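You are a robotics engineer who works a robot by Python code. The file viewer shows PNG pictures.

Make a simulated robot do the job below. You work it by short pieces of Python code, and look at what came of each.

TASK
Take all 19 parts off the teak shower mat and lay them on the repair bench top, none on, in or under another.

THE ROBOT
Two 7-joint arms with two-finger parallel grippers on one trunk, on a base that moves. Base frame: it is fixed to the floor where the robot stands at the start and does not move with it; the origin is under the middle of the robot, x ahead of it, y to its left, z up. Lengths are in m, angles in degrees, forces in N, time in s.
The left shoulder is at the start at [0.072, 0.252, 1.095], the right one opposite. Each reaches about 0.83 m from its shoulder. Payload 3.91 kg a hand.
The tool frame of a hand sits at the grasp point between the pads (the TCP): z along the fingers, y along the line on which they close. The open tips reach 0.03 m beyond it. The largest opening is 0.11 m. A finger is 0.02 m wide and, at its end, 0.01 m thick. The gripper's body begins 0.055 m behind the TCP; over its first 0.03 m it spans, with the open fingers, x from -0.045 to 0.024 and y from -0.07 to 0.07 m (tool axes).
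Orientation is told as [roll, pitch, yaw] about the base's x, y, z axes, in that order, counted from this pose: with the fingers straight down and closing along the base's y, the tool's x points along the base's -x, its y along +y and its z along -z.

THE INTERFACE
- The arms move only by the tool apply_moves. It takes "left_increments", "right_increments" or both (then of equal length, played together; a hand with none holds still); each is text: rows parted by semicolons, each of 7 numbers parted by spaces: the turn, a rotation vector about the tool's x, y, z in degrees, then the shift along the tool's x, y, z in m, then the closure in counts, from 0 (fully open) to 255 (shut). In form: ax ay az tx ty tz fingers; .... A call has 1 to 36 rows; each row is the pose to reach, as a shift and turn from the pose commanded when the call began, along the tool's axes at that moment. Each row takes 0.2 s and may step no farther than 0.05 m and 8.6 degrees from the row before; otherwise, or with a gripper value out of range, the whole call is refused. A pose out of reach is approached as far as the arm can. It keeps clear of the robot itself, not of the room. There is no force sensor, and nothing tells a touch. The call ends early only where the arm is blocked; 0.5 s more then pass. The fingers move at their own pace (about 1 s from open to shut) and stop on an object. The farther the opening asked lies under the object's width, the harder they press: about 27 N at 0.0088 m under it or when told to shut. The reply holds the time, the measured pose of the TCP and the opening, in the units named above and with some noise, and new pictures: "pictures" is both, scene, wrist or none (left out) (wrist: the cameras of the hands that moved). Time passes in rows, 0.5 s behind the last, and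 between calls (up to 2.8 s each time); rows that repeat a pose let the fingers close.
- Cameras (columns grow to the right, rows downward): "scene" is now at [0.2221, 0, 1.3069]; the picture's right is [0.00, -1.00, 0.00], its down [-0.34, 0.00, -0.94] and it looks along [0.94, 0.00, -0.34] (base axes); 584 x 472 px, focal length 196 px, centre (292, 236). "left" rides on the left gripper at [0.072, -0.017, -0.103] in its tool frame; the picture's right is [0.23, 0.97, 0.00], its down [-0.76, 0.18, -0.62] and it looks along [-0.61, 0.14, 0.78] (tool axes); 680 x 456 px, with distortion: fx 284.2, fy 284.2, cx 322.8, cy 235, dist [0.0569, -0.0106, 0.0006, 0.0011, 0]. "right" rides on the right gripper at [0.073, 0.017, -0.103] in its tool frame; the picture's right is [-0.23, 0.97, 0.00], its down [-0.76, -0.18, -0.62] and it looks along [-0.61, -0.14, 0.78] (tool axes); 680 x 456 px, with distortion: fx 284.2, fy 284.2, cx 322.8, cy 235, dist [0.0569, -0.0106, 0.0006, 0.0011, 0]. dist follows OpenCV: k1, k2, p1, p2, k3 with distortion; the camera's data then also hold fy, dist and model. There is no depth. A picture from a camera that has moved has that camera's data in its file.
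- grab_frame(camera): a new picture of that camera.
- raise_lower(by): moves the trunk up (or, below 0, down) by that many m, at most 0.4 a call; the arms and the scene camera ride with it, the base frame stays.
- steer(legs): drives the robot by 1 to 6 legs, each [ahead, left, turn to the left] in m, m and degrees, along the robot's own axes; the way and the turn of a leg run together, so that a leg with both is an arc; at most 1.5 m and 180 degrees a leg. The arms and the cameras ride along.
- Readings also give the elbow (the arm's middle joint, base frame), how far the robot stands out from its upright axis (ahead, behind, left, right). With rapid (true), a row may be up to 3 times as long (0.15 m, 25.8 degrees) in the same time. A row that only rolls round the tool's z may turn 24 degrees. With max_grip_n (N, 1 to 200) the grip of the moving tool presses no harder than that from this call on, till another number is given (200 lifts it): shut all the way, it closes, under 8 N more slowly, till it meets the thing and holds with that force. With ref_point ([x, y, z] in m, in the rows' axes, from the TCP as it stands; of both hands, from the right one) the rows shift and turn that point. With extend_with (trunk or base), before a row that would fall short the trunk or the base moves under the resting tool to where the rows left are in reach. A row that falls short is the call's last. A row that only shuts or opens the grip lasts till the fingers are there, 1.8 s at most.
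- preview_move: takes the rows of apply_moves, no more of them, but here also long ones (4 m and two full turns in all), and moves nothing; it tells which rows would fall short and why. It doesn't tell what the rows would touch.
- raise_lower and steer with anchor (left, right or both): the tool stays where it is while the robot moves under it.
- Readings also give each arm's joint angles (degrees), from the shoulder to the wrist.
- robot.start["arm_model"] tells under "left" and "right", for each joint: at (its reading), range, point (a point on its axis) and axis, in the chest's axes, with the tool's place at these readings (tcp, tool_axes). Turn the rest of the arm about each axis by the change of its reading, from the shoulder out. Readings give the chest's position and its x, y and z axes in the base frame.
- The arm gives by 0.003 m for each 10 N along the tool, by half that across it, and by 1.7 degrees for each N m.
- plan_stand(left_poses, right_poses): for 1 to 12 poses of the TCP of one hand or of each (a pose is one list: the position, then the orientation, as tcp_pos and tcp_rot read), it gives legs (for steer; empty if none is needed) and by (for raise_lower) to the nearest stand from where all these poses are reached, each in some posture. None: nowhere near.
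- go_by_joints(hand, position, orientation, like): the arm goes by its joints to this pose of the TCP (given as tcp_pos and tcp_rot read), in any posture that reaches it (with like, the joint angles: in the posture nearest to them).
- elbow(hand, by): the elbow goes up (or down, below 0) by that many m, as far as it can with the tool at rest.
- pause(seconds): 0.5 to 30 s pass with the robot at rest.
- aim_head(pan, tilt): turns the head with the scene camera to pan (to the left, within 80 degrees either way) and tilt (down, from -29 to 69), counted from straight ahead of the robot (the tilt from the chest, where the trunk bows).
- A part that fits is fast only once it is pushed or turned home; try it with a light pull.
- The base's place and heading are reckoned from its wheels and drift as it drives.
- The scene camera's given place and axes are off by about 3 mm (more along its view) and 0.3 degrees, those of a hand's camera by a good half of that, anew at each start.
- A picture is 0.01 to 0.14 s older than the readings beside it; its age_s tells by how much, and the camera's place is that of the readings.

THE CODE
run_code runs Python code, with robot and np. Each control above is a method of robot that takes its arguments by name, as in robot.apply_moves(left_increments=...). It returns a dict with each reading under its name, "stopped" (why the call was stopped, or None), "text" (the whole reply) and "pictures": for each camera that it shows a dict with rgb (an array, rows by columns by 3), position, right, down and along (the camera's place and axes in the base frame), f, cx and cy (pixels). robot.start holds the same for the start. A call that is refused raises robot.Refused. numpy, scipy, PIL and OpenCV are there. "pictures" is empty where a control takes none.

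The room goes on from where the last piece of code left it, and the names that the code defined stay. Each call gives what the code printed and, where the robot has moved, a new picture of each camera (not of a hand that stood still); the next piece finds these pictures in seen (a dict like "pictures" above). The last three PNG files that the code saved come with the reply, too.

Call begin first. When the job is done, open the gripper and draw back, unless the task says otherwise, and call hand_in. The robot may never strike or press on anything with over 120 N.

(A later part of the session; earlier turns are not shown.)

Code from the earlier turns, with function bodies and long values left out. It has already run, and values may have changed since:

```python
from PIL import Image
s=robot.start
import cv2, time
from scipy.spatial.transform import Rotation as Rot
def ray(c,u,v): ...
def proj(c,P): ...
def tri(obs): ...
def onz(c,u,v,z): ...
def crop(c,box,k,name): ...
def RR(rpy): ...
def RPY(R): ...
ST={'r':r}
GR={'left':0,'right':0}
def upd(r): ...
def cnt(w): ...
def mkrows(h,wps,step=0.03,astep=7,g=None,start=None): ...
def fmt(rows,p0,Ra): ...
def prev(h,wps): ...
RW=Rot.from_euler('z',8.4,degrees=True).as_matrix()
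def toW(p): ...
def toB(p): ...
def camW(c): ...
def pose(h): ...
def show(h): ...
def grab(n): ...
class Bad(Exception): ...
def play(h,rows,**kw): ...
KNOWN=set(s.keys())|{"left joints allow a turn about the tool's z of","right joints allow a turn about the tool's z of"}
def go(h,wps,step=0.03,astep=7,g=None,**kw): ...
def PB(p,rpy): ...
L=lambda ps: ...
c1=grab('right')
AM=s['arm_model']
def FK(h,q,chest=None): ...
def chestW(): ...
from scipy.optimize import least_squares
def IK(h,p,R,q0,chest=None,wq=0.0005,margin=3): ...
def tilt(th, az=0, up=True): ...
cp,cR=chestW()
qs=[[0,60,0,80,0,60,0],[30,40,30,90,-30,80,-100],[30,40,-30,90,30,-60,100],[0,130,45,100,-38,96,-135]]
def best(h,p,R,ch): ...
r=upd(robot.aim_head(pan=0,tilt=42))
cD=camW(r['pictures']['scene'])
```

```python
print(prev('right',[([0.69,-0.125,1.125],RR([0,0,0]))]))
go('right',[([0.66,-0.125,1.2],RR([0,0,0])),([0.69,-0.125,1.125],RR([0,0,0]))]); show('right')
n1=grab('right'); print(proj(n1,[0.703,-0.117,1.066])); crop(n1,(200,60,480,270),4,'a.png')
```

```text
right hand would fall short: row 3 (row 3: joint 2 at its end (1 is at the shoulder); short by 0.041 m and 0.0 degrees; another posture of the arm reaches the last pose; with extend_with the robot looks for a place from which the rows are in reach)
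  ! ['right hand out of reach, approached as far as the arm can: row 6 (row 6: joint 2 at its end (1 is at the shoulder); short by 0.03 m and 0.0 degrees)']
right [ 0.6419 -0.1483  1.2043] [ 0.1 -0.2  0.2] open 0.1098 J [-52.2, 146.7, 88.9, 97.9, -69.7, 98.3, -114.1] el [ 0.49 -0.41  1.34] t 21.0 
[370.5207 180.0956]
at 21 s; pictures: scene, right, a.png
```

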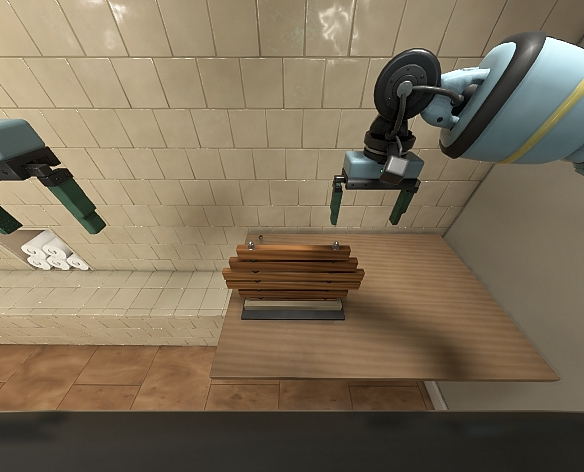

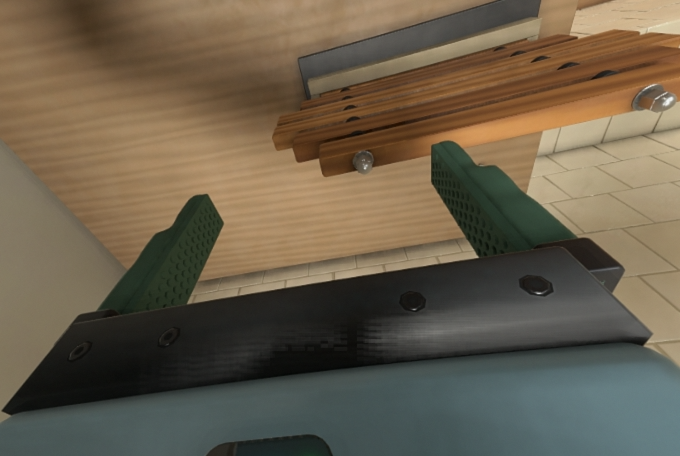

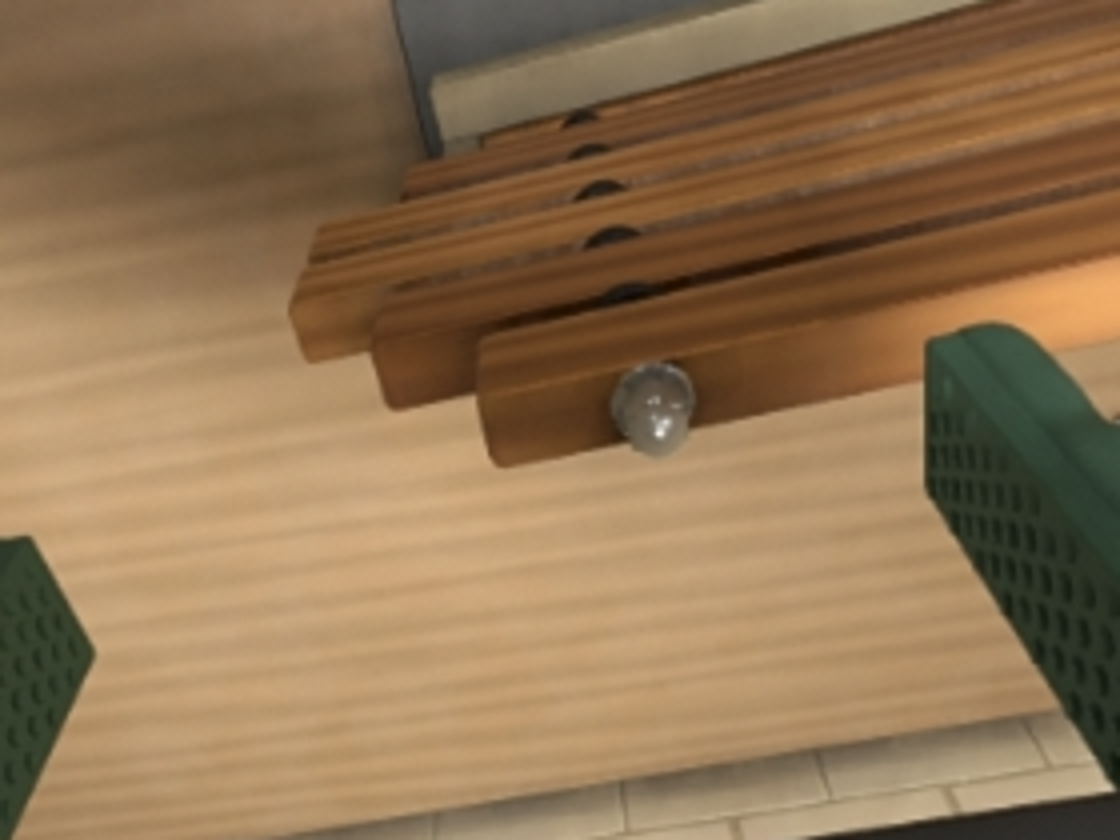

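```python
def play(h,rows,**kw):
    while rows:
        p0,Ra=pose(h); part,rows=rows[:36],rows[36:]
        r=upd(robot.apply_moves(**{h+'_increments':fmt(part,p0,Ra)},**kw)); GR[h]=part[-1][2]
        extra=[l for l in r['text'].split('\n') if l.split(':')[0] not in KNOWN]
        if extra or r['stopped']: show(h); raise Bad(str(extra)+str(r['stopped']))
    return r
def postures(h,p,R,ch=None,n=14,seed=0):
    rg=np.array(AM[h]['range']); rs=np.random.RandomState(seed); out=[]
    for i in range(n):
        q0=np.array([rs.uniform(0,140),rs.uniform(10,70),rs.uniform(-120,-20),90,rs.uniform(-140,140),rs.uniform(-100,100),rs.uniform(-150,150)])
        q,e,a=IK(h,np.array(p,float),R,q0,ch)
        if e<0.002 and a<0.5:
            m=np.minimum(q-rg[:,0],rg[:,1]-q)
            out.append((m[:6].min(),q,FK(h,q,ch)[2][3]))
    out.sort(key=lambda x:-x[0])
    return out
for m,q,el in postures('right',[0.70,-0.117,1.09],RR([0,0,0]),n=24): print(round(m),q.round(0),el.round(2))
```

```text
29 [ 119.   26. -101.   88.  102.  -86.   61.] [ 0.53 -0.37  1.3 ]
29 [ 119.   26. -100.   88.  102.  -86.   61.] [ 0.53 -0.37  1.29]
27 [116.  26. -97.  88. 100. -88.  62.] [ 0.53 -0.37  1.28]
24 [ 114.   26.  -93.   88.  -82.   91. -118.] [ 0.53 -0.37  1.27]
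18 [108.  26. -85.  88.  92. -97.  63.] [ 0.53 -0.37  1.24]
17 [ 107.   26.  -83.   88.  -89.   98. -117.] [ 0.53 -0.37  1.24]
17 [107.  26. -83.  88.  91. -98.  63.] [ 0.53 -0.37  1.24]
13 [ 103.   25.  -77.   88.  -93.  102. -117.] [ 0.53 -0.37  1.22]
8 [  97.   24.  -69.   88.   82. -107.   62.] [ 0.54 -0.36  1.19]
7 [  96.   23.  -68.   88.   81. -108.   62.] [ 0.54 -0.36  1.19]
5 [  95.   23.  -65.   88. -101.  110. -118.] [ 0.54 -0.36  1.18]
5 [  94.   23.  -65.   88.   78. -110.   61.] [ 0.54 -0.36  1.18]
4 [  93.   22.  -63.   88.   78. -111.   61.] [ 0.54 -0.36  1.17]
3 [  93.   22.  -63.   88. -103.  112. -119.] [ 0.54 -0.35  1.17]
3 [  93.   22.  -62.   88.   77. -112.   61.] [ 0.54 -0.35  1.17]
3 [ 146.    9. -144.   88.  -39.   58. -137.] [ 0.49 -0.29  1.42]
3 [  93.   22.  -62.   88.   77. -112.   61.] [ 0.54 -0.35  1.17]
3 [  93.   22.  -62.   88.   77. -112.   61.] [ 0.54 -0.35  1.17]
3 [  93.   22.  -62.   88.   77. -112.   61.] [ 0.54 -0.35  1.17]
3 [  93.   22.  -62.   88.   77. -112.   61.] [ 0.54 -0.35  1.17]
3 [  93.   22.  -62.   88.   77. -112.   61.] [ 0.54 -0.35  1.17]
at 21 s; pictures: none, as the robot has not moved
```

```python
def gj(h,p,R,like=None):
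    kw={} if like is None else {'like':[float(x) for x in like]}
    r=upd(robot.go_by_joints(hand=h,position=[float(x) for x in toB(p)],orientation=[float(x) for x in RPY(RW@R)],**kw))
    extra=[l for l in r['text'].split('\n') if l.split(':')[0] not in KNOWN]
    if extra: print('  !',extra)
    show(h); return r
go('right',[([0.6,-0.3,1.26],RR([0,0,0]))]); show('right')
q,e,a=IK('right',np.array([0.62,-0.28,1.22]),RR([0,0,0]),[120,35,-100,95,-75,90,-118]); print(q,e,a)
gj('right',[0.62,-0.28,1.22],RR([0,0,0]),q)
```

```text
right [ 0.5993 -0.3002  1.2601] [ 0.4 -0.2 -0.2] open 0.1098 J [-35.0, 125.3, 76.4, 104.1, -62.7, 103.2, -129.7] el [ 0.39 -0.51  1.36] t 22.7 
[ 131.7871   52.7102  -94.2695  104.5363  -69.3852  102.6149 -126.3057] 4.251745984180599e-07 0.00024136125319847287
right [ 0.6205 -0.2785  1.2214] [ 0.3 -0.1  0.1] open 0.1098 J [131.5, 52.8, -90.9, 104.3, -69.5, 104.7, -125.9] el [ 0.42 -0.5   1.32] t 30.1
at 30 s; pictures: scene, right
```

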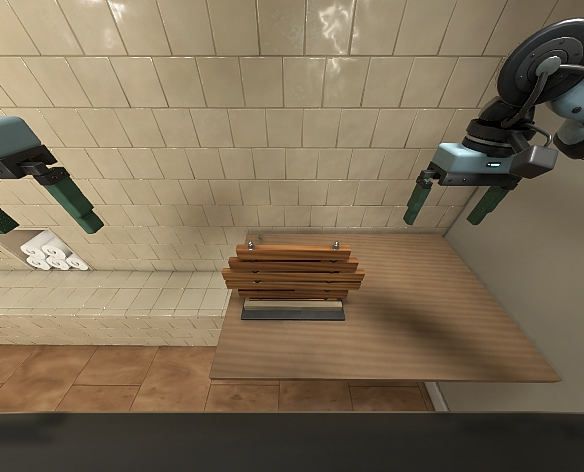

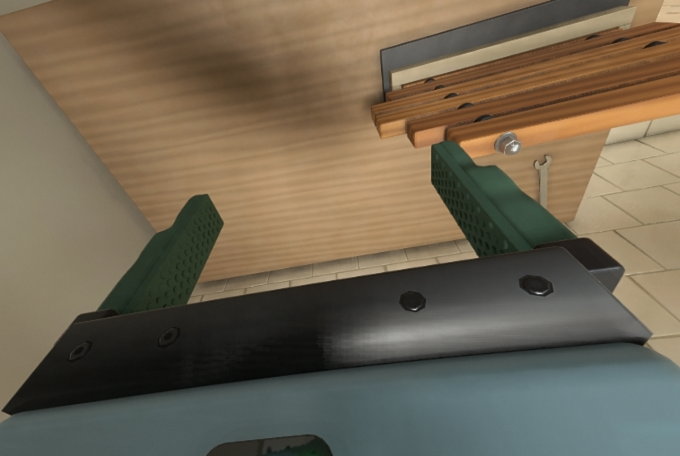

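```python
go('right',[([0.69,-0.12,1.18],RR([0,0,0])),([0.69,-0.12,1.12],RR([0,0,0]))]); show('right')
V=[grab('right')]
def Rz(a): return RR([0,0,a])
for a in (-90,-180):
    go('right',[([0.69,-0.12,1.12],Rz(a))],astep=20); show('right'); V.append(grab('right'))
def montage(cs,P,hw=60,k=5,name='a.png',marks=None):
    ims=[]
    for c in cs:
        u,v=proj(c,P); u0,v0=int(round(u))-hw,int(round(v))-hw
        im=np.array(Image.fromarray(c['rgb']).crop((u0,v0,u0+2*hw,v0+2*hw)).resize((2*hw*k,2*hw*k),Image.BICUBIC))
        for Q in (marks if marks is not None else []):
            x,y=proj(c,Q); cv2.circle(im,(int(round((x-u0+.5)*k)),int(round((y-v0+.5)*k))),1,(255,0,0),-1)
        print('origin',u0,v0,'k',k); ims.append(im)
    Image.fromarray(np.hstack(ims)).save(name)
montage(V,[0.695,-0.12,1.055],hw=50,k=5)
```

```text
right [ 0.6903 -0.1228  1.1168] [-0.2  0.1  0.2] open 0.1098 J [117.7, 27.1, -94.2, 89.8, -78.9, 91.9, -117.5] el [ 0.52 -0.38  1.29] t 32.1 
right [ 0.6905 -0.12    1.1213] [ -0.2  -0.3 -90.5] open 0.1098 J [122.3, 25.9, -100.9, 89.0, -74.1, 87.6, -28.1] el [ 0.52 -0.37  1.32] t 33.5 
right [ 0.6885 -0.1211  1.1191] [ -0.1   0.  179.9] open 0.1098 J [128.9, 25.0, -109.3, 90.1, -68.5, 81.6, 60.2] el [ 0.51 -0.37  1.35] t 34.9 
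origin 280 117 k 5
origin 278 107 k 5
origin 270 101 k 5
at 35 s; pictures: scene, right, a.png
```

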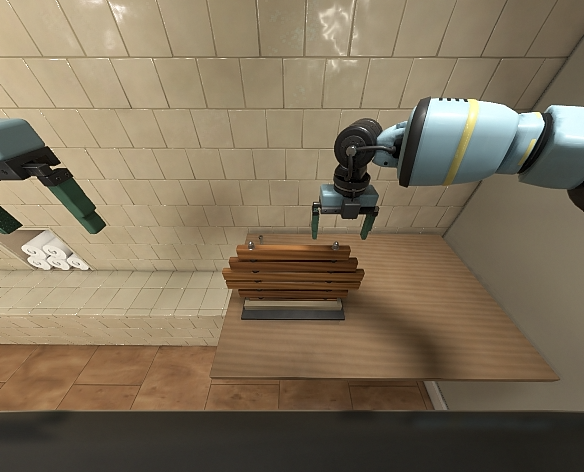

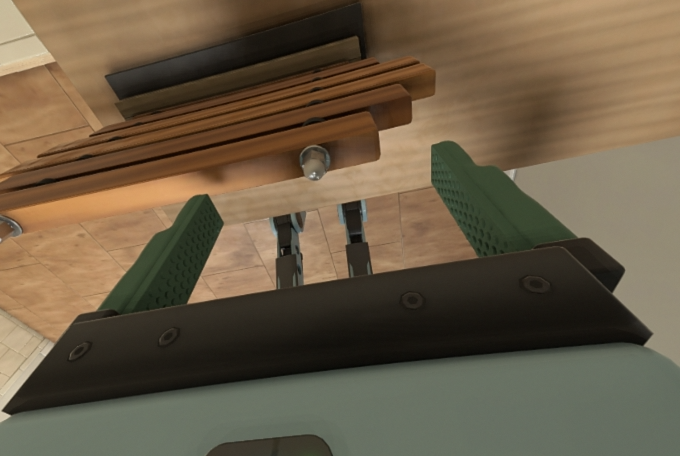

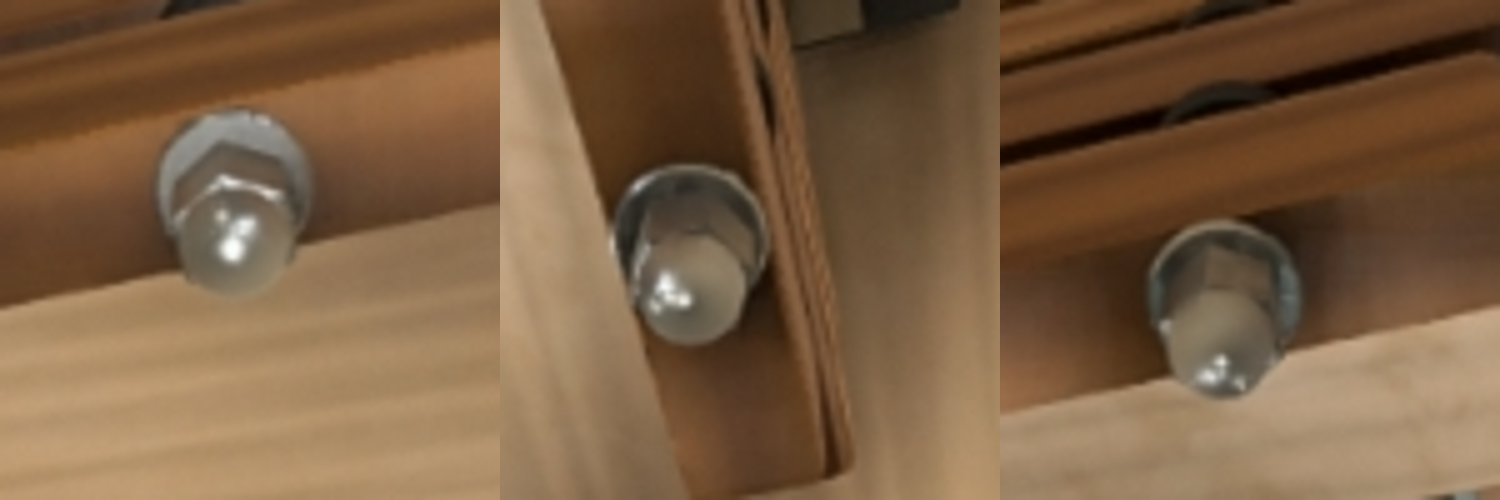

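```python
def px(o,k,x,y): return (o[0]+x/k-.5,o[1]+y/k-.5)
O=[(280,117),(278,107),(270,101)]
w=tri([(V[i],)+px(O[i],5,*xy) for i,xy in enumerate([(235,183),(190,240),(225,296)])]);print('washer',w)
d=tri([(V[i],)+px(O[i],5,*xy) for i,xy in enumerate([(236,243),(190,290),(223,343)])]);print('dome',d)
D=np.linalg.norm(w[0]-V[0]['position']); print('washer dia',156/5/284.2*(w[0]-V[0]['position'])@V[0]['along'],'dome dia',116/5/284.2*(d[0]-V[0]['position'])@V[0]['along'])
for i in range(4):
    upd(robot.pause(seconds=0.5)); show('right'); print(chestW()[0])
```

```text
washer (array([ 0.6876, -0.118 ,  1.0513]), [0.0028, 0.0006, 0.0032])
dome (array([ 0.6882, -0.1181,  1.0664]), [0.0028, 0.0007, 0.0031])
washer dia 0.019441422847249683 dome dia 0.013526826868926038
right [ 0.6887 -0.1209  1.1191] [   0.     0.1 -180. ] open 0.1098 J [128.9, 25.0, -109.3, 90.0, -68.5, 81.7, 60.0] el [ 0.51 -0.38  1.34] t 35.4 
[ 0.2001 -0.005   1.232 ]
right [ 0.6887 -0.1208  1.119 ] [   0.     0.1 -179.9] open 0.1098 J [128.9, 25.0, -109.3, 90.0, -68.5, 81.7, 60.0] el [ 0.51 -0.38  1.34] t 35.9 
[ 0.2001 -0.0049  1.232 ]
right [ 0.6887 -0.1208  1.119 ] [   0.     0.1 -179.9] open 0.1098 J [128.9, 25.0, -109.3, 90.0, -68.5, 81.7, 59.9] el [ 0.51 -0.38  1.34] t 36.4 
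[ 0.2001 -0.0049  1.232 ]
right [ 0.6887 -0.1208  1.119 ] [   0.     0.1 -179.9] open 0.1098 J [128.9, 25.0, -109.3, 90.0, -68.5, 81.7, 59.9] el [ 0.51 -0.38  1.34] t 36.9 
[ 0.2001 -0.0049  1.232 ]
at 37 s; pictures: scene
```

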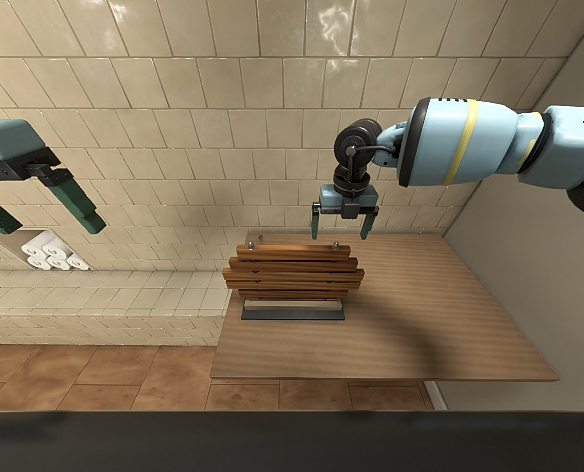

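```python
CMD={}
def sync(h): CMD[h]=pose(h)
sync('right');sync('left')
def play(h,rows,**kw):
    while rows:
        p0,Ra=CMD[h]; part,rows=rows[:36],rows[36:]
        r=upd(robot.apply_moves(**{h+'_increments':fmt(part,p0,Ra)},**kw)); GR[h]=part[-1][2]; CMD[h]=(part[-1][0].copy(),part[-1][1].copy())
        extra=[l for l in r['text'].split('\n') if l.split(':')[0] not in KNOWN]
        if extra or r['stopped']: show(h); sync(h); raise Bad(str(extra)+str(r['stopped']))
    return r
def go(h,wps,step=0.03,astep=7,g=None,**kw):
    return play(h,mkrows(h,wps,step,astep,g,start=CMD[h]),**kw)
def err(h):
    p,R=pose(h); return ((p-CMD[h][0])*1000).round(1),Rot.from_matrix(R@CMD[h][1].T).as_rotvec(degrees=True).round(2)
def view(h):
    upd(robot.pause(seconds=0.5)); c=grab(h); c['tool']=pose(h); return c
CV=[view('right')]
for p,rpy in [([0.69,-0.12,1.15],[0,0,-150]),([0.66,-0.15,1.13],[0,0,-120]),([0.68,-0.10,1.13],[0,0,-90]),([0.68,-0.14,1.16],[0,0,-60]),([0.68,-0.12,1.13],[0,0,-30]),([0.66,-0.12,1.13],[0,-20,-10]),([0.69,-0.16,1.13],[18,0,0]),([0.69,-0.12,1.12],[0,0,0]),([0.67,-0.10,1.17],[0,-10,20])]:
    go('right',[(p,RR(rpy))]); CV.append(view('right')); print(err('right'))
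show('right')
```

```text
(array([0.1, 0.9, 0.6]), array([ 0.14, -0.04,  0.1 ]))
(array([-0.6,  2.1,  0.3]), array([ 0.35, -0.2 ,  0.2 ]))
(array([0.7, 1.4, 0.9]), array([0.1, 0. , 0.2]))
(array([ 0.5,  1. , -0.4]), array([ 0.36, -0.02,  0.2 ]))
(array([-0.4,  1.9,  0.4]), array([ 0.38, -0.34,  0.1 ]))
(array([-0.5,  1.5,  1.4]), array([ 0.33, -0.26,  0.04]))
(array([1.1, 1. , 0.9]), array([ 0.3, -0.2,  0.1]))
(array([0.9, 1.7, 0.3]), array([ 0.3, -0.1,  0.2]))
(array([-0.6,  0.9,  0.6]), array([ 0.05, -0.41,  0.18]))
right [ 0.6694 -0.0991  1.1706] [ -0.1 -10.4  20.2] open 0.1098 J [123.5, 28.7, -91.9, 98.8, -80.7, 87.9, -129.6] el [ 0.51 -0.39  1.32] t 54.0
at 54 s; pictures: scene, right
```

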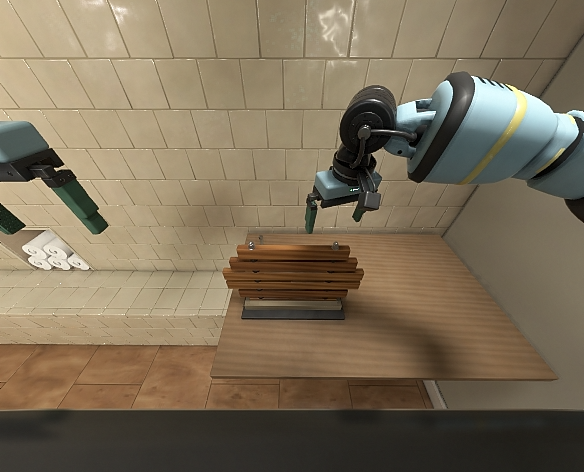

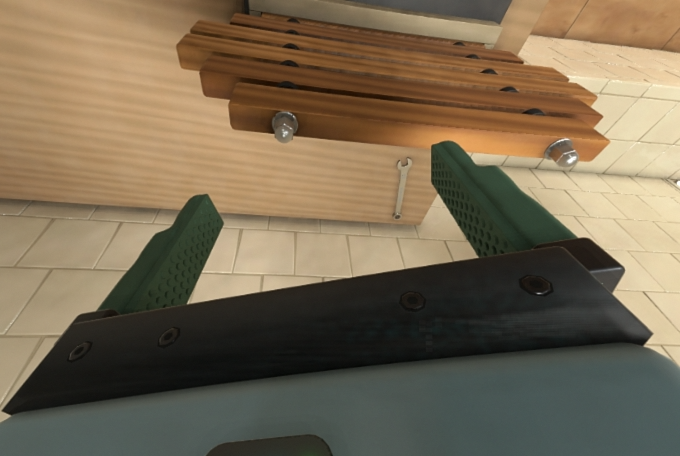

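```python
def sheet(cs,P,hw=30,k=6,ncol=5,name='a.png',marks=None):
    ims=[];O=[]
    for c in cs:
        u,v=proj(c,P); u0,v0=int(round(u))-hw,int(round(v))-hw
        im=np.array(Image.fromarray(c['rgb']).crop((u0,v0,u0+2*hw,v0+2*hw)).resize((2*hw*k,2*hw*k),Image.BICUBIC))
        for Q in (marks if marks is not None else []):
            x,y=proj(c,Q); cv2.circle(im,(int(round((x-u0+.5)*k)),int(round((y-v0+.5)*k))),1,(255,0,0),-1)
        O.append((u0,v0)); ims.append(im)
    while len(ims)%ncol: ims.append(np.zeros_like(ims[0]))
    Image.fromarray(np.vstack([np.hstack(ims[i:i+ncol]) for i in range(0,len(ims),ncol)])).save(name); return O
O=sheet(CV,[0.688,-0.118,1.058],hw=30,k=5)
for c in CV:
    p,R=c['tool']; print(R.T@(c['position']-p),R.T@c['along'],R.T@c['right'])
```

```text
[ 0.0741  0.0168 -0.1046] [-0.6073 -0.1434  0.7814] [-0.2286  0.9736  0.001 ]
[ 0.0736  0.0174 -0.1038] [-0.6059 -0.1418  0.7828] [-0.2264  0.974   0.0012]
[ 0.0728  0.0183 -0.1041] [-0.6061 -0.1413  0.7828] [-0.2275  0.9738 -0.0005]
[ 0.0719  0.0158 -0.1033] [-0.6054 -0.1411  0.7833] [-0.228   0.9738 -0.0007]
[ 0.0732  0.0174 -0.104 ] [-0.6061 -0.1423  0.7825] [-0.2294  0.9733 -0.0008]
[ 0.0713  0.0166 -0.1026] [-0.608  -0.1405  0.7814] [-0.2255  0.9743 -0.0003]
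[ 0.0722  0.017  -0.1026] [-0.6059 -0.1417  0.7829] [-0.2273  0.9739  0.0004]
[ 0.0707  0.018  -0.1032] [-0.6064 -0.1419  0.7824] [-0.2264  0.974   0.0012]
[ 0.0715  0.0158 -0.1032] [-0.608  -0.1403  0.7814] [-0.2262  0.974  -0.0011]
[ 0.071   0.0154 -0.1035] [-0.6046 -0.1419  0.7838] [-0.2278  0.9737  0.0006]
at 54 s; pictures: a.png
```

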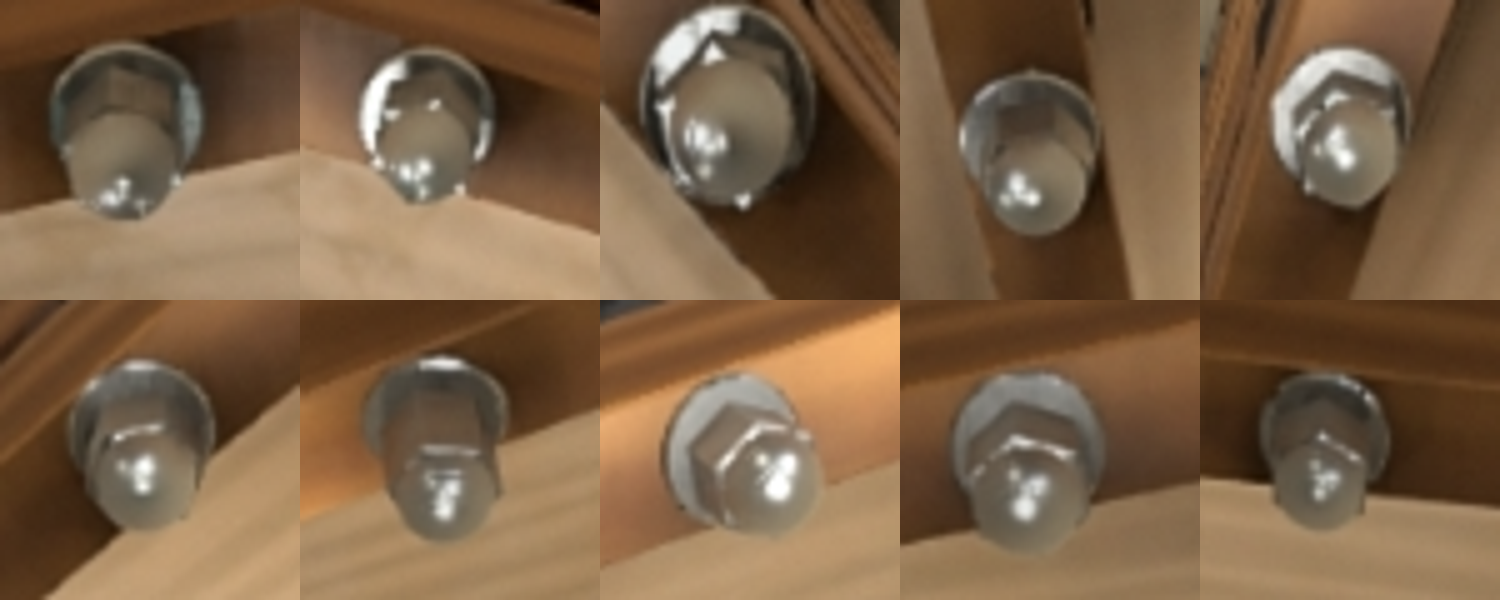

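```python
for i in range(5):
    r=robot.grab_frame(camera='right'); c=camW(r['pictures']['right']); print(c['position'],c['along'],c['age_s'], r.get('right_tcp_pos'))
    upd(robot.pause(seconds=0.5)); print('   ',pose('right')[0])
print(r['text'])
```

```text
[ 0.5809 -0.115   1.2595] [ 0.7403  0.1197 -0.6615] 0.049 None
    [ 0.6695 -0.0991  1.1705]
[ 0.581  -0.1149  1.2594] [ 0.7401  0.1196 -0.6617] 0.025 None
    [ 0.6695 -0.0991  1.1705]
[ 0.581  -0.1149  1.2594] [ 0.7401  0.1196 -0.6618] 0.034 None
    [ 0.6695 -0.0991  1.1705]
[ 0.581  -0.1149  1.2594] [ 0.7401  0.1196 -0.6617] 0.044 None
    [ 0.6696 -0.0991  1.1705]
[ 0.581  -0.115   1.2594] [ 0.7401  0.1196 -0.6617] 0.02 None
    [ 0.6696 -0.0991  1.1705]
taken
at 57 s; pictures: scene
```

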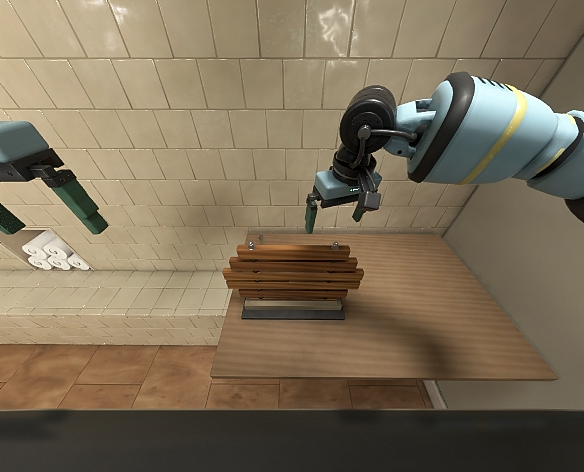

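```python
dm=[(123,165),(124,157),(132,131),(135,185),(148,156),(143,177),(144,192),(170,180),(129,195),(119,184)]
wm=[(127,117),(127,114),(127,97),(130,140),(141,118),(142,128),(137,118),(134,151),(128,147),(125,135)]
def camfix(c,x):
    M=np.array([c['right'],c['down'],c['along']]).T
    d=dict(c); d['position']=c['position']+M@x[:3]; M2=M@Rot.from_rotvec(x[3:6]).as_matrix()
    d['right'],d['down'],d['along']=M2.T; return d
def camtool(c,h='right'):
    p,R=c['tool']; d=dict(c); sg=1 if h=='right' else -1
    d['position']=p+R@np.array([0.0725,0.017*sg,-0.1033])
    al=np.array([-0.6063,-0.1417*sg,0.7825]); rt=np.array([-0.2275*sg,0.9738,0]); rt-=al*(al@rt); rt/=np.linalg.norm(rt); al/=np.linalg.norm(al)
    d['right'],d['along'],d['down']=R@rt,R@al,R@np.cross(al,rt); return d
for name,cs in (('cam',CV),('tool',[camtool(c) for c in CV])):
    def f(x):
        e=[]
        for c,o,a,b in zip(cs,O,dm,wm):
            c2=camfix(c,x)
            e+=list(proj(c2,x[6:9])-px(o,5,*a))+list(proj(c2,x[9:12])-px(o,5,*b))
        return np.r_[e,x[:3]/0.002*0.5,x[3:6]/0.003*0.5]
    o=least_squares(f,np.r_[np.zeros(6),0.688,-0.118,1.065,0.688,-0.118,1.05],x_scale=0.001)
    print(name,o.x,np.sqrt(np.mean(o.fun[:40]**2))); print(o.fun[:40].reshape(-1,4).round(1))
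```

```text
cam [ 0.0021 -0.0009  0.0066 -0.0021  0.0063 -0.0009  0.6894 -0.1178  1.0679
  0.6894 -0.1174  1.0545] 1.0951267084705718
[[-0.8  0.6 -1.6  0.4]
 [ 0.5  0.4 -0.2  1.2]
 [-0.4 -0.5  0.5  0.7]
 [ 1.9 -1.   1.9 -2.2]
 [ 0.1  0.1  0.6  1.2]
 [-0.3  1.1 -0.3  1.3]
 [ 0.1  2.  -0.1  1.7]
 [-1.6 -1.5 -1.7 -1.9]
 [-0.1 -1.   0.7 -1.2]
 [ 0.7 -0.8  0.8 -0.5]]
tool [ 0.0024 -0.0003  0.006   0.0012  0.0002  0.0053  0.6885 -0.1177  1.0669
  0.6885 -0.1174  1.0533] 0.8335211303579815
[[-1.1  0.5 -1.9  0.3]
 [ 0.9 -0.1  0.2  0.7]
 [ 1.   0.1  1.8  1.3]
 [-0.1 -0.7 -0.1 -1.9]
 [-0.3 -1.4  0.3 -0.1]
 [-0.3  1.6 -0.3  1.8]
 [ 0.2  0.  -0.  -0.3]
 [ 0.2 -0.8 -0.1 -1. ]
 [-0.7 -0.4  0.1 -0.6]
 [-0.   0.1  0.1  0.3]]
at 57 s; pictures: none, as the robot has not moved
```

```python
XR=o.x[:6].copy()
c=CV[8]; p,R=c['tool']
tips=[p+R@np.array([sx*0.01,sy*0.0549,0.03]) for sx in(1,-1) for sy in (1,-1)]
for cc in (camtool(c),camfix(camtool(c),XR)): print([proj(cc,t).round(1) for t in tips])
im=Image.fromarray(c['rgb'])
a=im.crop((170,180,250,260)).resize((640,640),Image.BICUBIC); b=im.crop((400,125,480,205)).resize((640,640),Image.BICUBIC)
Image.fromarray(np.hstack([np.array(a),np.array(b)])).save('a.png')
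```

```text
[array([430.5, 146.4]), array([218. , 192.6]), array([430.2, 183.2]), array([233.9, 222.3])]
[array([429.6, 142.8]), array([208.7, 192.4]), array([429.5, 181.5]), array([226. , 223.2])]
at 57 s; pictures: a.png
```

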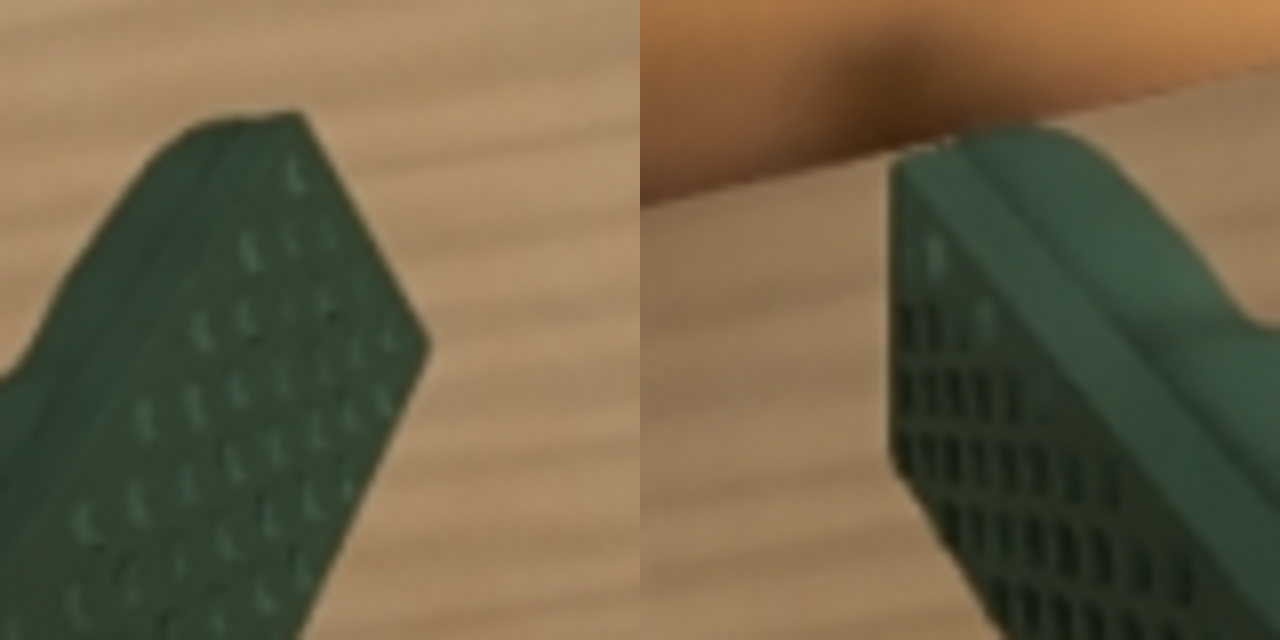

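```python
cs=[camtool(c) for c in CV]
tipm=[(430.8,144.5),(207.1,193.3),(430.8,181.8),(223.6,222.9)]
def f(x):
    e=[]
    for c,o,a,b in zip(cs,O,dm,wm):
        c2=camfix(c,x)
        e+=list(proj(c2,x[6:9])-px(o,5,*a))+list(proj(c2,x[9:12])-px(o,5,*b))
    c2=camfix(cs[8],x); p,R=cs[8]['tool']
    tips=[p+R@np.array([sx*x[12],sy*0.0549,0.03]) for sx in(1,-1) for sy in (1,-1)]
    for t,m in zip(tips,tipm): e+=list(2*(proj(c2,t)-m))
    return np.r_[e,x[:3]/0.003*0.5,x[3:6]/0.003*0.5]
o=least_squares(f,np.r_[np.zeros(6),0.688,-0.118,1.065,0.688,-0.118,1.05,0.01],x_scale=0.001)
print(o.x,np.sqrt(np.mean(o.fun[:40]**2)),o.fun[40:48].round(1))
XC={'right':o.x[:6].copy()}
def view(h,wait=True):
    if wait: upd(robot.pause(seconds=0.5))
    c=grab(h); c['tool']=pose(h); return camfix(camtool(c,h),XC[h])
CV2=[camfix(c,XC['right']) for c in cs]
NR=o.x[9:12].copy(); NR[:2]=(o.x[6:8]+o.x[9:11])/2
def hexpts(C,ang,af,z): return [np.array([C[0]+af/np.sqrt(3)*np.cos(np.radians(ang+60*i)),C[1]+af/np.sqrt(3)*np.sin(np.radians(ang+60*i)),z]) for i in range(6)]
def circ(C,d,z,n=24): return [np.array([C[0]+d/2*np.cos(2*np.pi*i/n),C[1]+d/2*np.sin(2*np.pi*i/n),z]) for i in range(n)]
O2=sheet([CV2[i] for i in (0,3,5,6,7,8)],NR+[0,0,0.006],hw=24,k=10,ncol=3,marks=circ(NR,0.018,NR[2])+hexpts(NR,0,0.013,NR[2]+0.001)+hexpts(NR,0,0.013,NR[2]+0.010))
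```

```text
[ 0.0028 -0.0005  0.008   0.0042 -0.0005 -0.      0.6885 -0.1177  1.0665
  0.6885 -0.1174  1.0529  0.0095] 0.8617036661790171 [ 0.2  0.   0.2  0.2 -0.4 -0.2  0.5  0.3]
at 57 s; pictures: a.png
```

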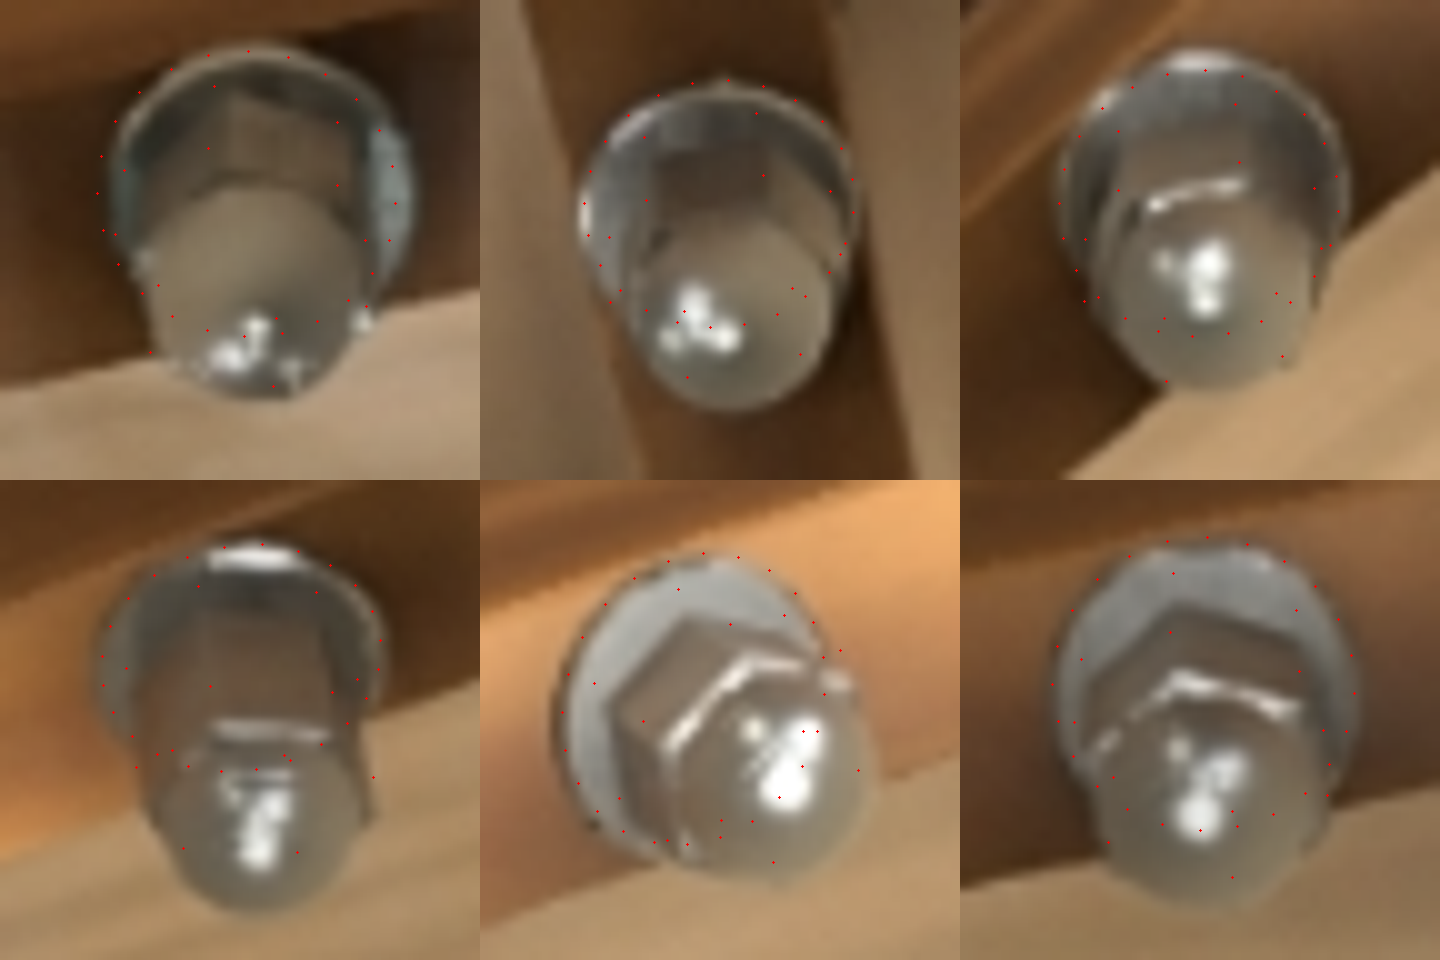

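```python
def settle(h,p,R=None,n=3,tol=0.0004):
    p=np.array(p,float)
    for i in range(n):
        pm,Rm=pose(h); d=p-pm
        dR=np.eye(3) if R is None else R@Rm.T
        if np.linalg.norm(d)<tol and np.degrees(Rot.from_matrix(dR).magnitude())<0.3: break
        q=(CMD[h][0]+d,dR@CMD[h][1],GR[h]); play(h,[q,q])
def to(h,p,R=None,**kw):
    go(h,[(p,R)],**kw); settle(h,p,R)
def grip(h,w,n=1,**kw):
    g=cnt(w); play(h,[(CMD[h][0],CMD[h][1],g)]*n,**kw); return ST['r'][h+'_opening']
def spin(h,ang,dz=0,step=20,g=None,**kw):
    p,R=CMD[h]; n=int(np.ceil(abs(ang)/step)); g=GR[h] if g is None else g
    return play(h,[(p+[0,0,dz*i/n],R@Rot.from_euler('z',-ang*i/n,degrees=True).as_matrix(),g) for i in range(1,n+1)],**kw)
for i,ti in ((8,(220,125)),(3,(170,152)),(3,(290,140)),(7,(205,137)),(7,(132,230)),(0,(235,92)),(0,(350,125))):
    j=(0,3,5,6,7,8).index(i); P=onz(CV2[i],*px(O2[j],10,*ti),1.0555)-NR; print(i,P,np.degrees(np.arctan2(P[1],P[0]))%60,np.hypot(P[0],P[1]))
to('right',[NR[0],NR[1],1.125],Rz(0),g=cnt(0.03))
spin('right',-240); settle('right',[NR[0],NR[1],1.125],Rz(-240)); show('right')
to('right',[NR[0],NR[1],1.095],step=0.01); show('right')
c=view('right'); sheet([c],NR+[0,0,0.006],hw=60,k=7,ncol=1,marks=circ(NR,0.018,NR[2]))
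```

```text
8 [-0.0062  0.0001  0.0026] 58.72870535022844 0.006164835856363688
3 [-0.0034  0.0061  0.0026] 59.22558805728599 0.007037347084273611
3 [0.0043 0.0052 0.0026] 50.237436973963135 0.006765144355836088
7 [-0.0063 -0.0004  0.0026] 3.569995613803627 0.006272628177663456
7 [-0.0023 -0.0062  0.0026] 9.347710881919 0.006602480196222767
0 [ 0.0075 -0.0013  0.0026] 50.07378889650231 0.007587532595064484
0 [ 0.0041 -0.0073  0.0026] 58.90745958119394 0.008393652280806229
right [ 0.6899 -0.1182  1.1243] [ -0.    0.2 120.1] open 0.0308 J [136.1, 21.8, -119.1, 89.6, -60.7, 75.7, 116.7] el [ 0.5  -0.36  1.38] t 64.1 
right [ 0.6902 -0.1171  1.0955] [  0.    0.1 120.1] open 0.0308 J [133.7, 21.6, -120.2, 90.6, -62.8, 72.7, 117.8] el [ 0.51 -0.35  1.36] t 66.6
at 67 s; pictures: scene, right, a.png
```

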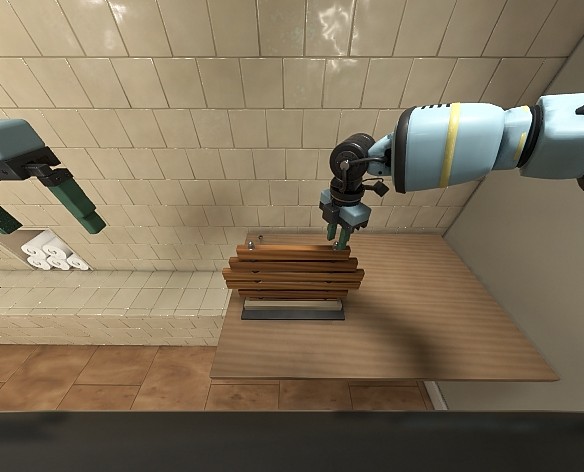

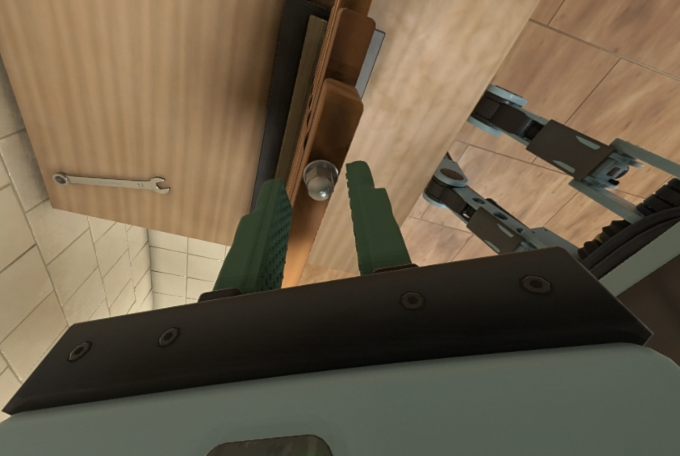

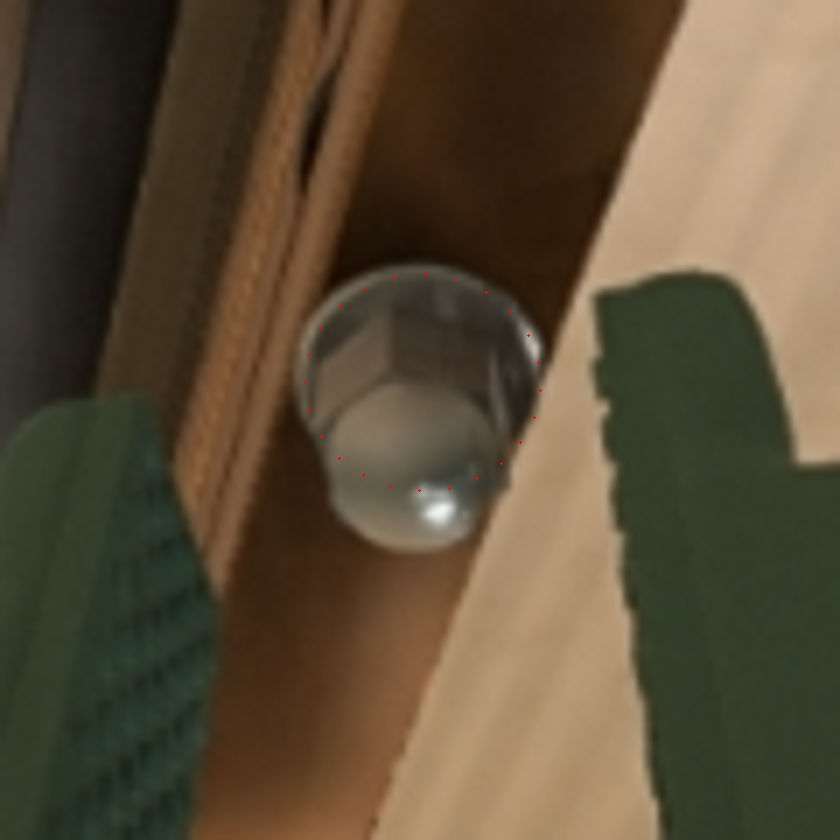

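```python
print(CMD['right'][0],pose('right')[0],chestW()[0])
for i in range(4):
    d=np.array([NR[0],NR[1],1.095])-pose('right')[0]
    q=(CMD['right'][0]+d*0.7,CMD['right'][1],GR['right']); play('right',[q,q]); print(CMD['right'][0],pose('right')[0],chestW()[0],ST['r']['right_joint angles'])
    upd(robot.pause(seconds=0.7)); print('     ',pose('right')[0])
```

```text
[ 0.6897 -0.1188  1.0956] [ 0.6901 -0.1171  1.0955] [ 0.2014 -0.006   1.2313]
[ 0.6885 -0.1191  1.0953] [ 0.6886 -0.1175  1.0963] [ 0.2014 -0.0061  1.2313] [133.8, 21.8, -120.3, 91.0, -62.9, 72.7, 118.0]
      [ 0.6888 -0.1175  1.0965]
[ 0.6883 -0.1192  1.0942] [ 0.6877 -0.1166  1.0956] [ 0.2013 -0.006   1.2313] [133.7, 21.8, -120.3, 91.0, -63.0, 72.6, 118.0]
      [ 0.6877 -0.1166  1.0956]
[ 0.6888 -0.1198  1.0938] [ 0.6877 -0.1166  1.0956] [ 0.2014 -0.006   1.2313] [133.7, 21.8, -120.3, 91.0, -63.0, 72.6, 118.0]
      [ 0.6877 -0.1166  1.0956]
[ 0.6893 -0.1205  1.0934] [ 0.689  -0.119   1.0941] [ 0.2014 -0.0061  1.2313] [133.5, 21.9, -120.4, 90.8, -63.1, 72.6, 117.8]
      [ 0.6888 -0.1188  1.0941]
at 72 s; pictures: scene
```

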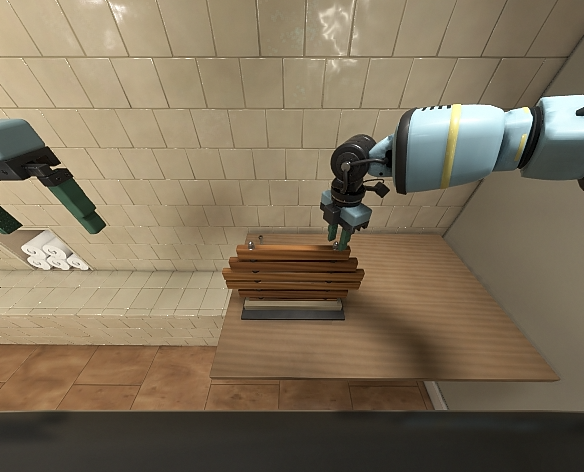

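```python
off=np.array([0.1,1.5,0.6])/1000; roff=Rot.from_rotvec([0.24,-0.16,0.13],degrees=True).as_matrix()
cm=[(pose('right')[0],None)]+[(np.array(p)+off,roff@RR(rpy)) for p,rpy in [([0.69,-0.12,1.15],[0,0,-150]),([0.66,-0.15,1.13],[0,0,-120]),([0.68,-0.10,1.13],[0,0,-90]),([0.68,-0.14,1.16],[0,0,-60]),([0.68,-0.12,1.13],[0,0,-30]),([0.66,-0.12,1.13],[0,-20,-10]),([0.69,-0.16,1.13],[18,0,0]),([0.69,-0.12,1.12],[0,0,0]),([0.67,-0.10,1.17],[0,-10,20])]]
cm[0]=(np.array([0.6887,-0.1208,1.119])+off,roff@RR([0,0.1,-179.9]))
def avgcam(cs):
    d=dict(cs[0]); d['position']=np.mean([c['position'] for c in cs],0)
    M=np.mean([np.array([c['right'],c['down'],c['along']]).T for c in cs],0); U,_,Vt=np.linalg.svd(M); d['right'],d['down'],d['along']=(U@Vt).T; return d
for nm in ('cmd','avg2','avg3'):
    cs=[]
    for c,t in zip(CV,cm):
        c3=camtool(dict(c,tool=t))
        cs.append(c3 if nm=='cmd' else avgcam([c,camtool(c)]) if nm=='avg2' else avgcam([c3,c3,c,camtool(c)]))
        cs[-1]['tool']=t
    def f(x):
        e=[]
        for c,o,a,b in zip(cs,O,dm,wm):
            c2=camfix(c,x)
            e+=list(proj(c2,x[6:9])-px(o,5,*a))+list(proj(c2,x[9:12])-px(o,5,*b))
        c2=camfix(camtool(CV[8]),x); p,R=CV[8]['tool']
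        tips=[p+R@np.array([sx*x[12],sy*0.0549,0.03]) for sx in(1,-1) for sy in (1,-1)]
        for t,m in zip(tips,tipm): e+=list(2*(proj(c2,t)-m))
        return np.r_[e,x[:3]/0.003*0.5,x[3:6]/0.003*0.5]
    o=least_squares(f,np.r_[np.zeros(6),0.688,-0.118,1.065,0.688,-0.118,1.05,0.01],x_scale=0.001)
    print(nm,o.x,np.sqrt(np.mean(o.fun[:40]**2)))
```

```text
cmd [ 0.0026 -0.0005  0.0079  0.0045  0.0014 -0.0009  0.6884 -0.1175  1.0665
  0.6884 -0.1172  1.0529  0.0095] 0.7461136882365405
avg2 [ 0.0023 -0.0009  0.0079  0.0016  0.0031  0.0007  0.6889 -0.1178  1.067
  0.6889 -0.1174  1.0535  0.0095] 0.8415293197956313
avg3 [ 0.0024 -0.0007  0.0079  0.003   0.0022 -0.0001  0.6886 -0.1176  1.0667
  0.6886 -0.1173  1.0532  0.0095] 0.597187923205115
at 72 s; pictures: none, as the robot has not moved
```

```python
XC['right']=o.x[:6].copy(); NR=np.array([0.6886,-0.1175,1.0532])
CMD['right']=(CMD['right'][0]+off,roff@CMD['right'][1])
def view(h,wait=False,free=True):
    if wait: upd(robot.pause(seconds=0.5))
    c=grab(h); c['tool']=pose(h); l=[c,camtool(c,h)]
    if free: l+=[camtool(dict(c,tool=CMD[h]),h)]*2
    d=camfix(avgcam(l),XC[h]); d['cmd']=CMD[h]; return d
def to(h,p,R=None,hold=0,**kw):
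    rows=mkrows(h,[(p,R)],start=CMD[h],**{k:kw.pop(k) for k in('step','astep','g') if k in kw})
    return play(h,rows+[rows[-1]]*hold,**kw)
h='right'
to(h,[NR[0],NR[1],1.087],Rz(-242),step=0.004); print(err(h))
a=view(h)
print(grip(h,0),err(h)); b=view(h,free=False)
spin(h,30,dz=0.0001,step=6); print(ST['r']['right_opening'],err(h)); c=view(h,free=False)
spin(h,30,dz=0.0001,step=6); print(ST['r']['right_opening'],err(h)); d=view(h,free=False)
sheet([a,b,c,d],NR+[0,0,0.006],hw=40,k=8,ncol=2)
```

```text
(array([-0.1, -0.2, -0.9]), array([-0.04, -0.14,  0.1 ]))
0.0124 (array([-0.2, -0.4, -1. ]), array([-0.04, -0.14,  0.1 ]))
0.014 (array([-0.2, -0.6, -1. ]), array([-0.19, -0.12, -0.2 ]))
0.0124 (array([ 0.1, -0.7, -0.8]), array([-0.1, -0.1,  0.1]))
at 76 s; pictures: scene, right, a.png
```

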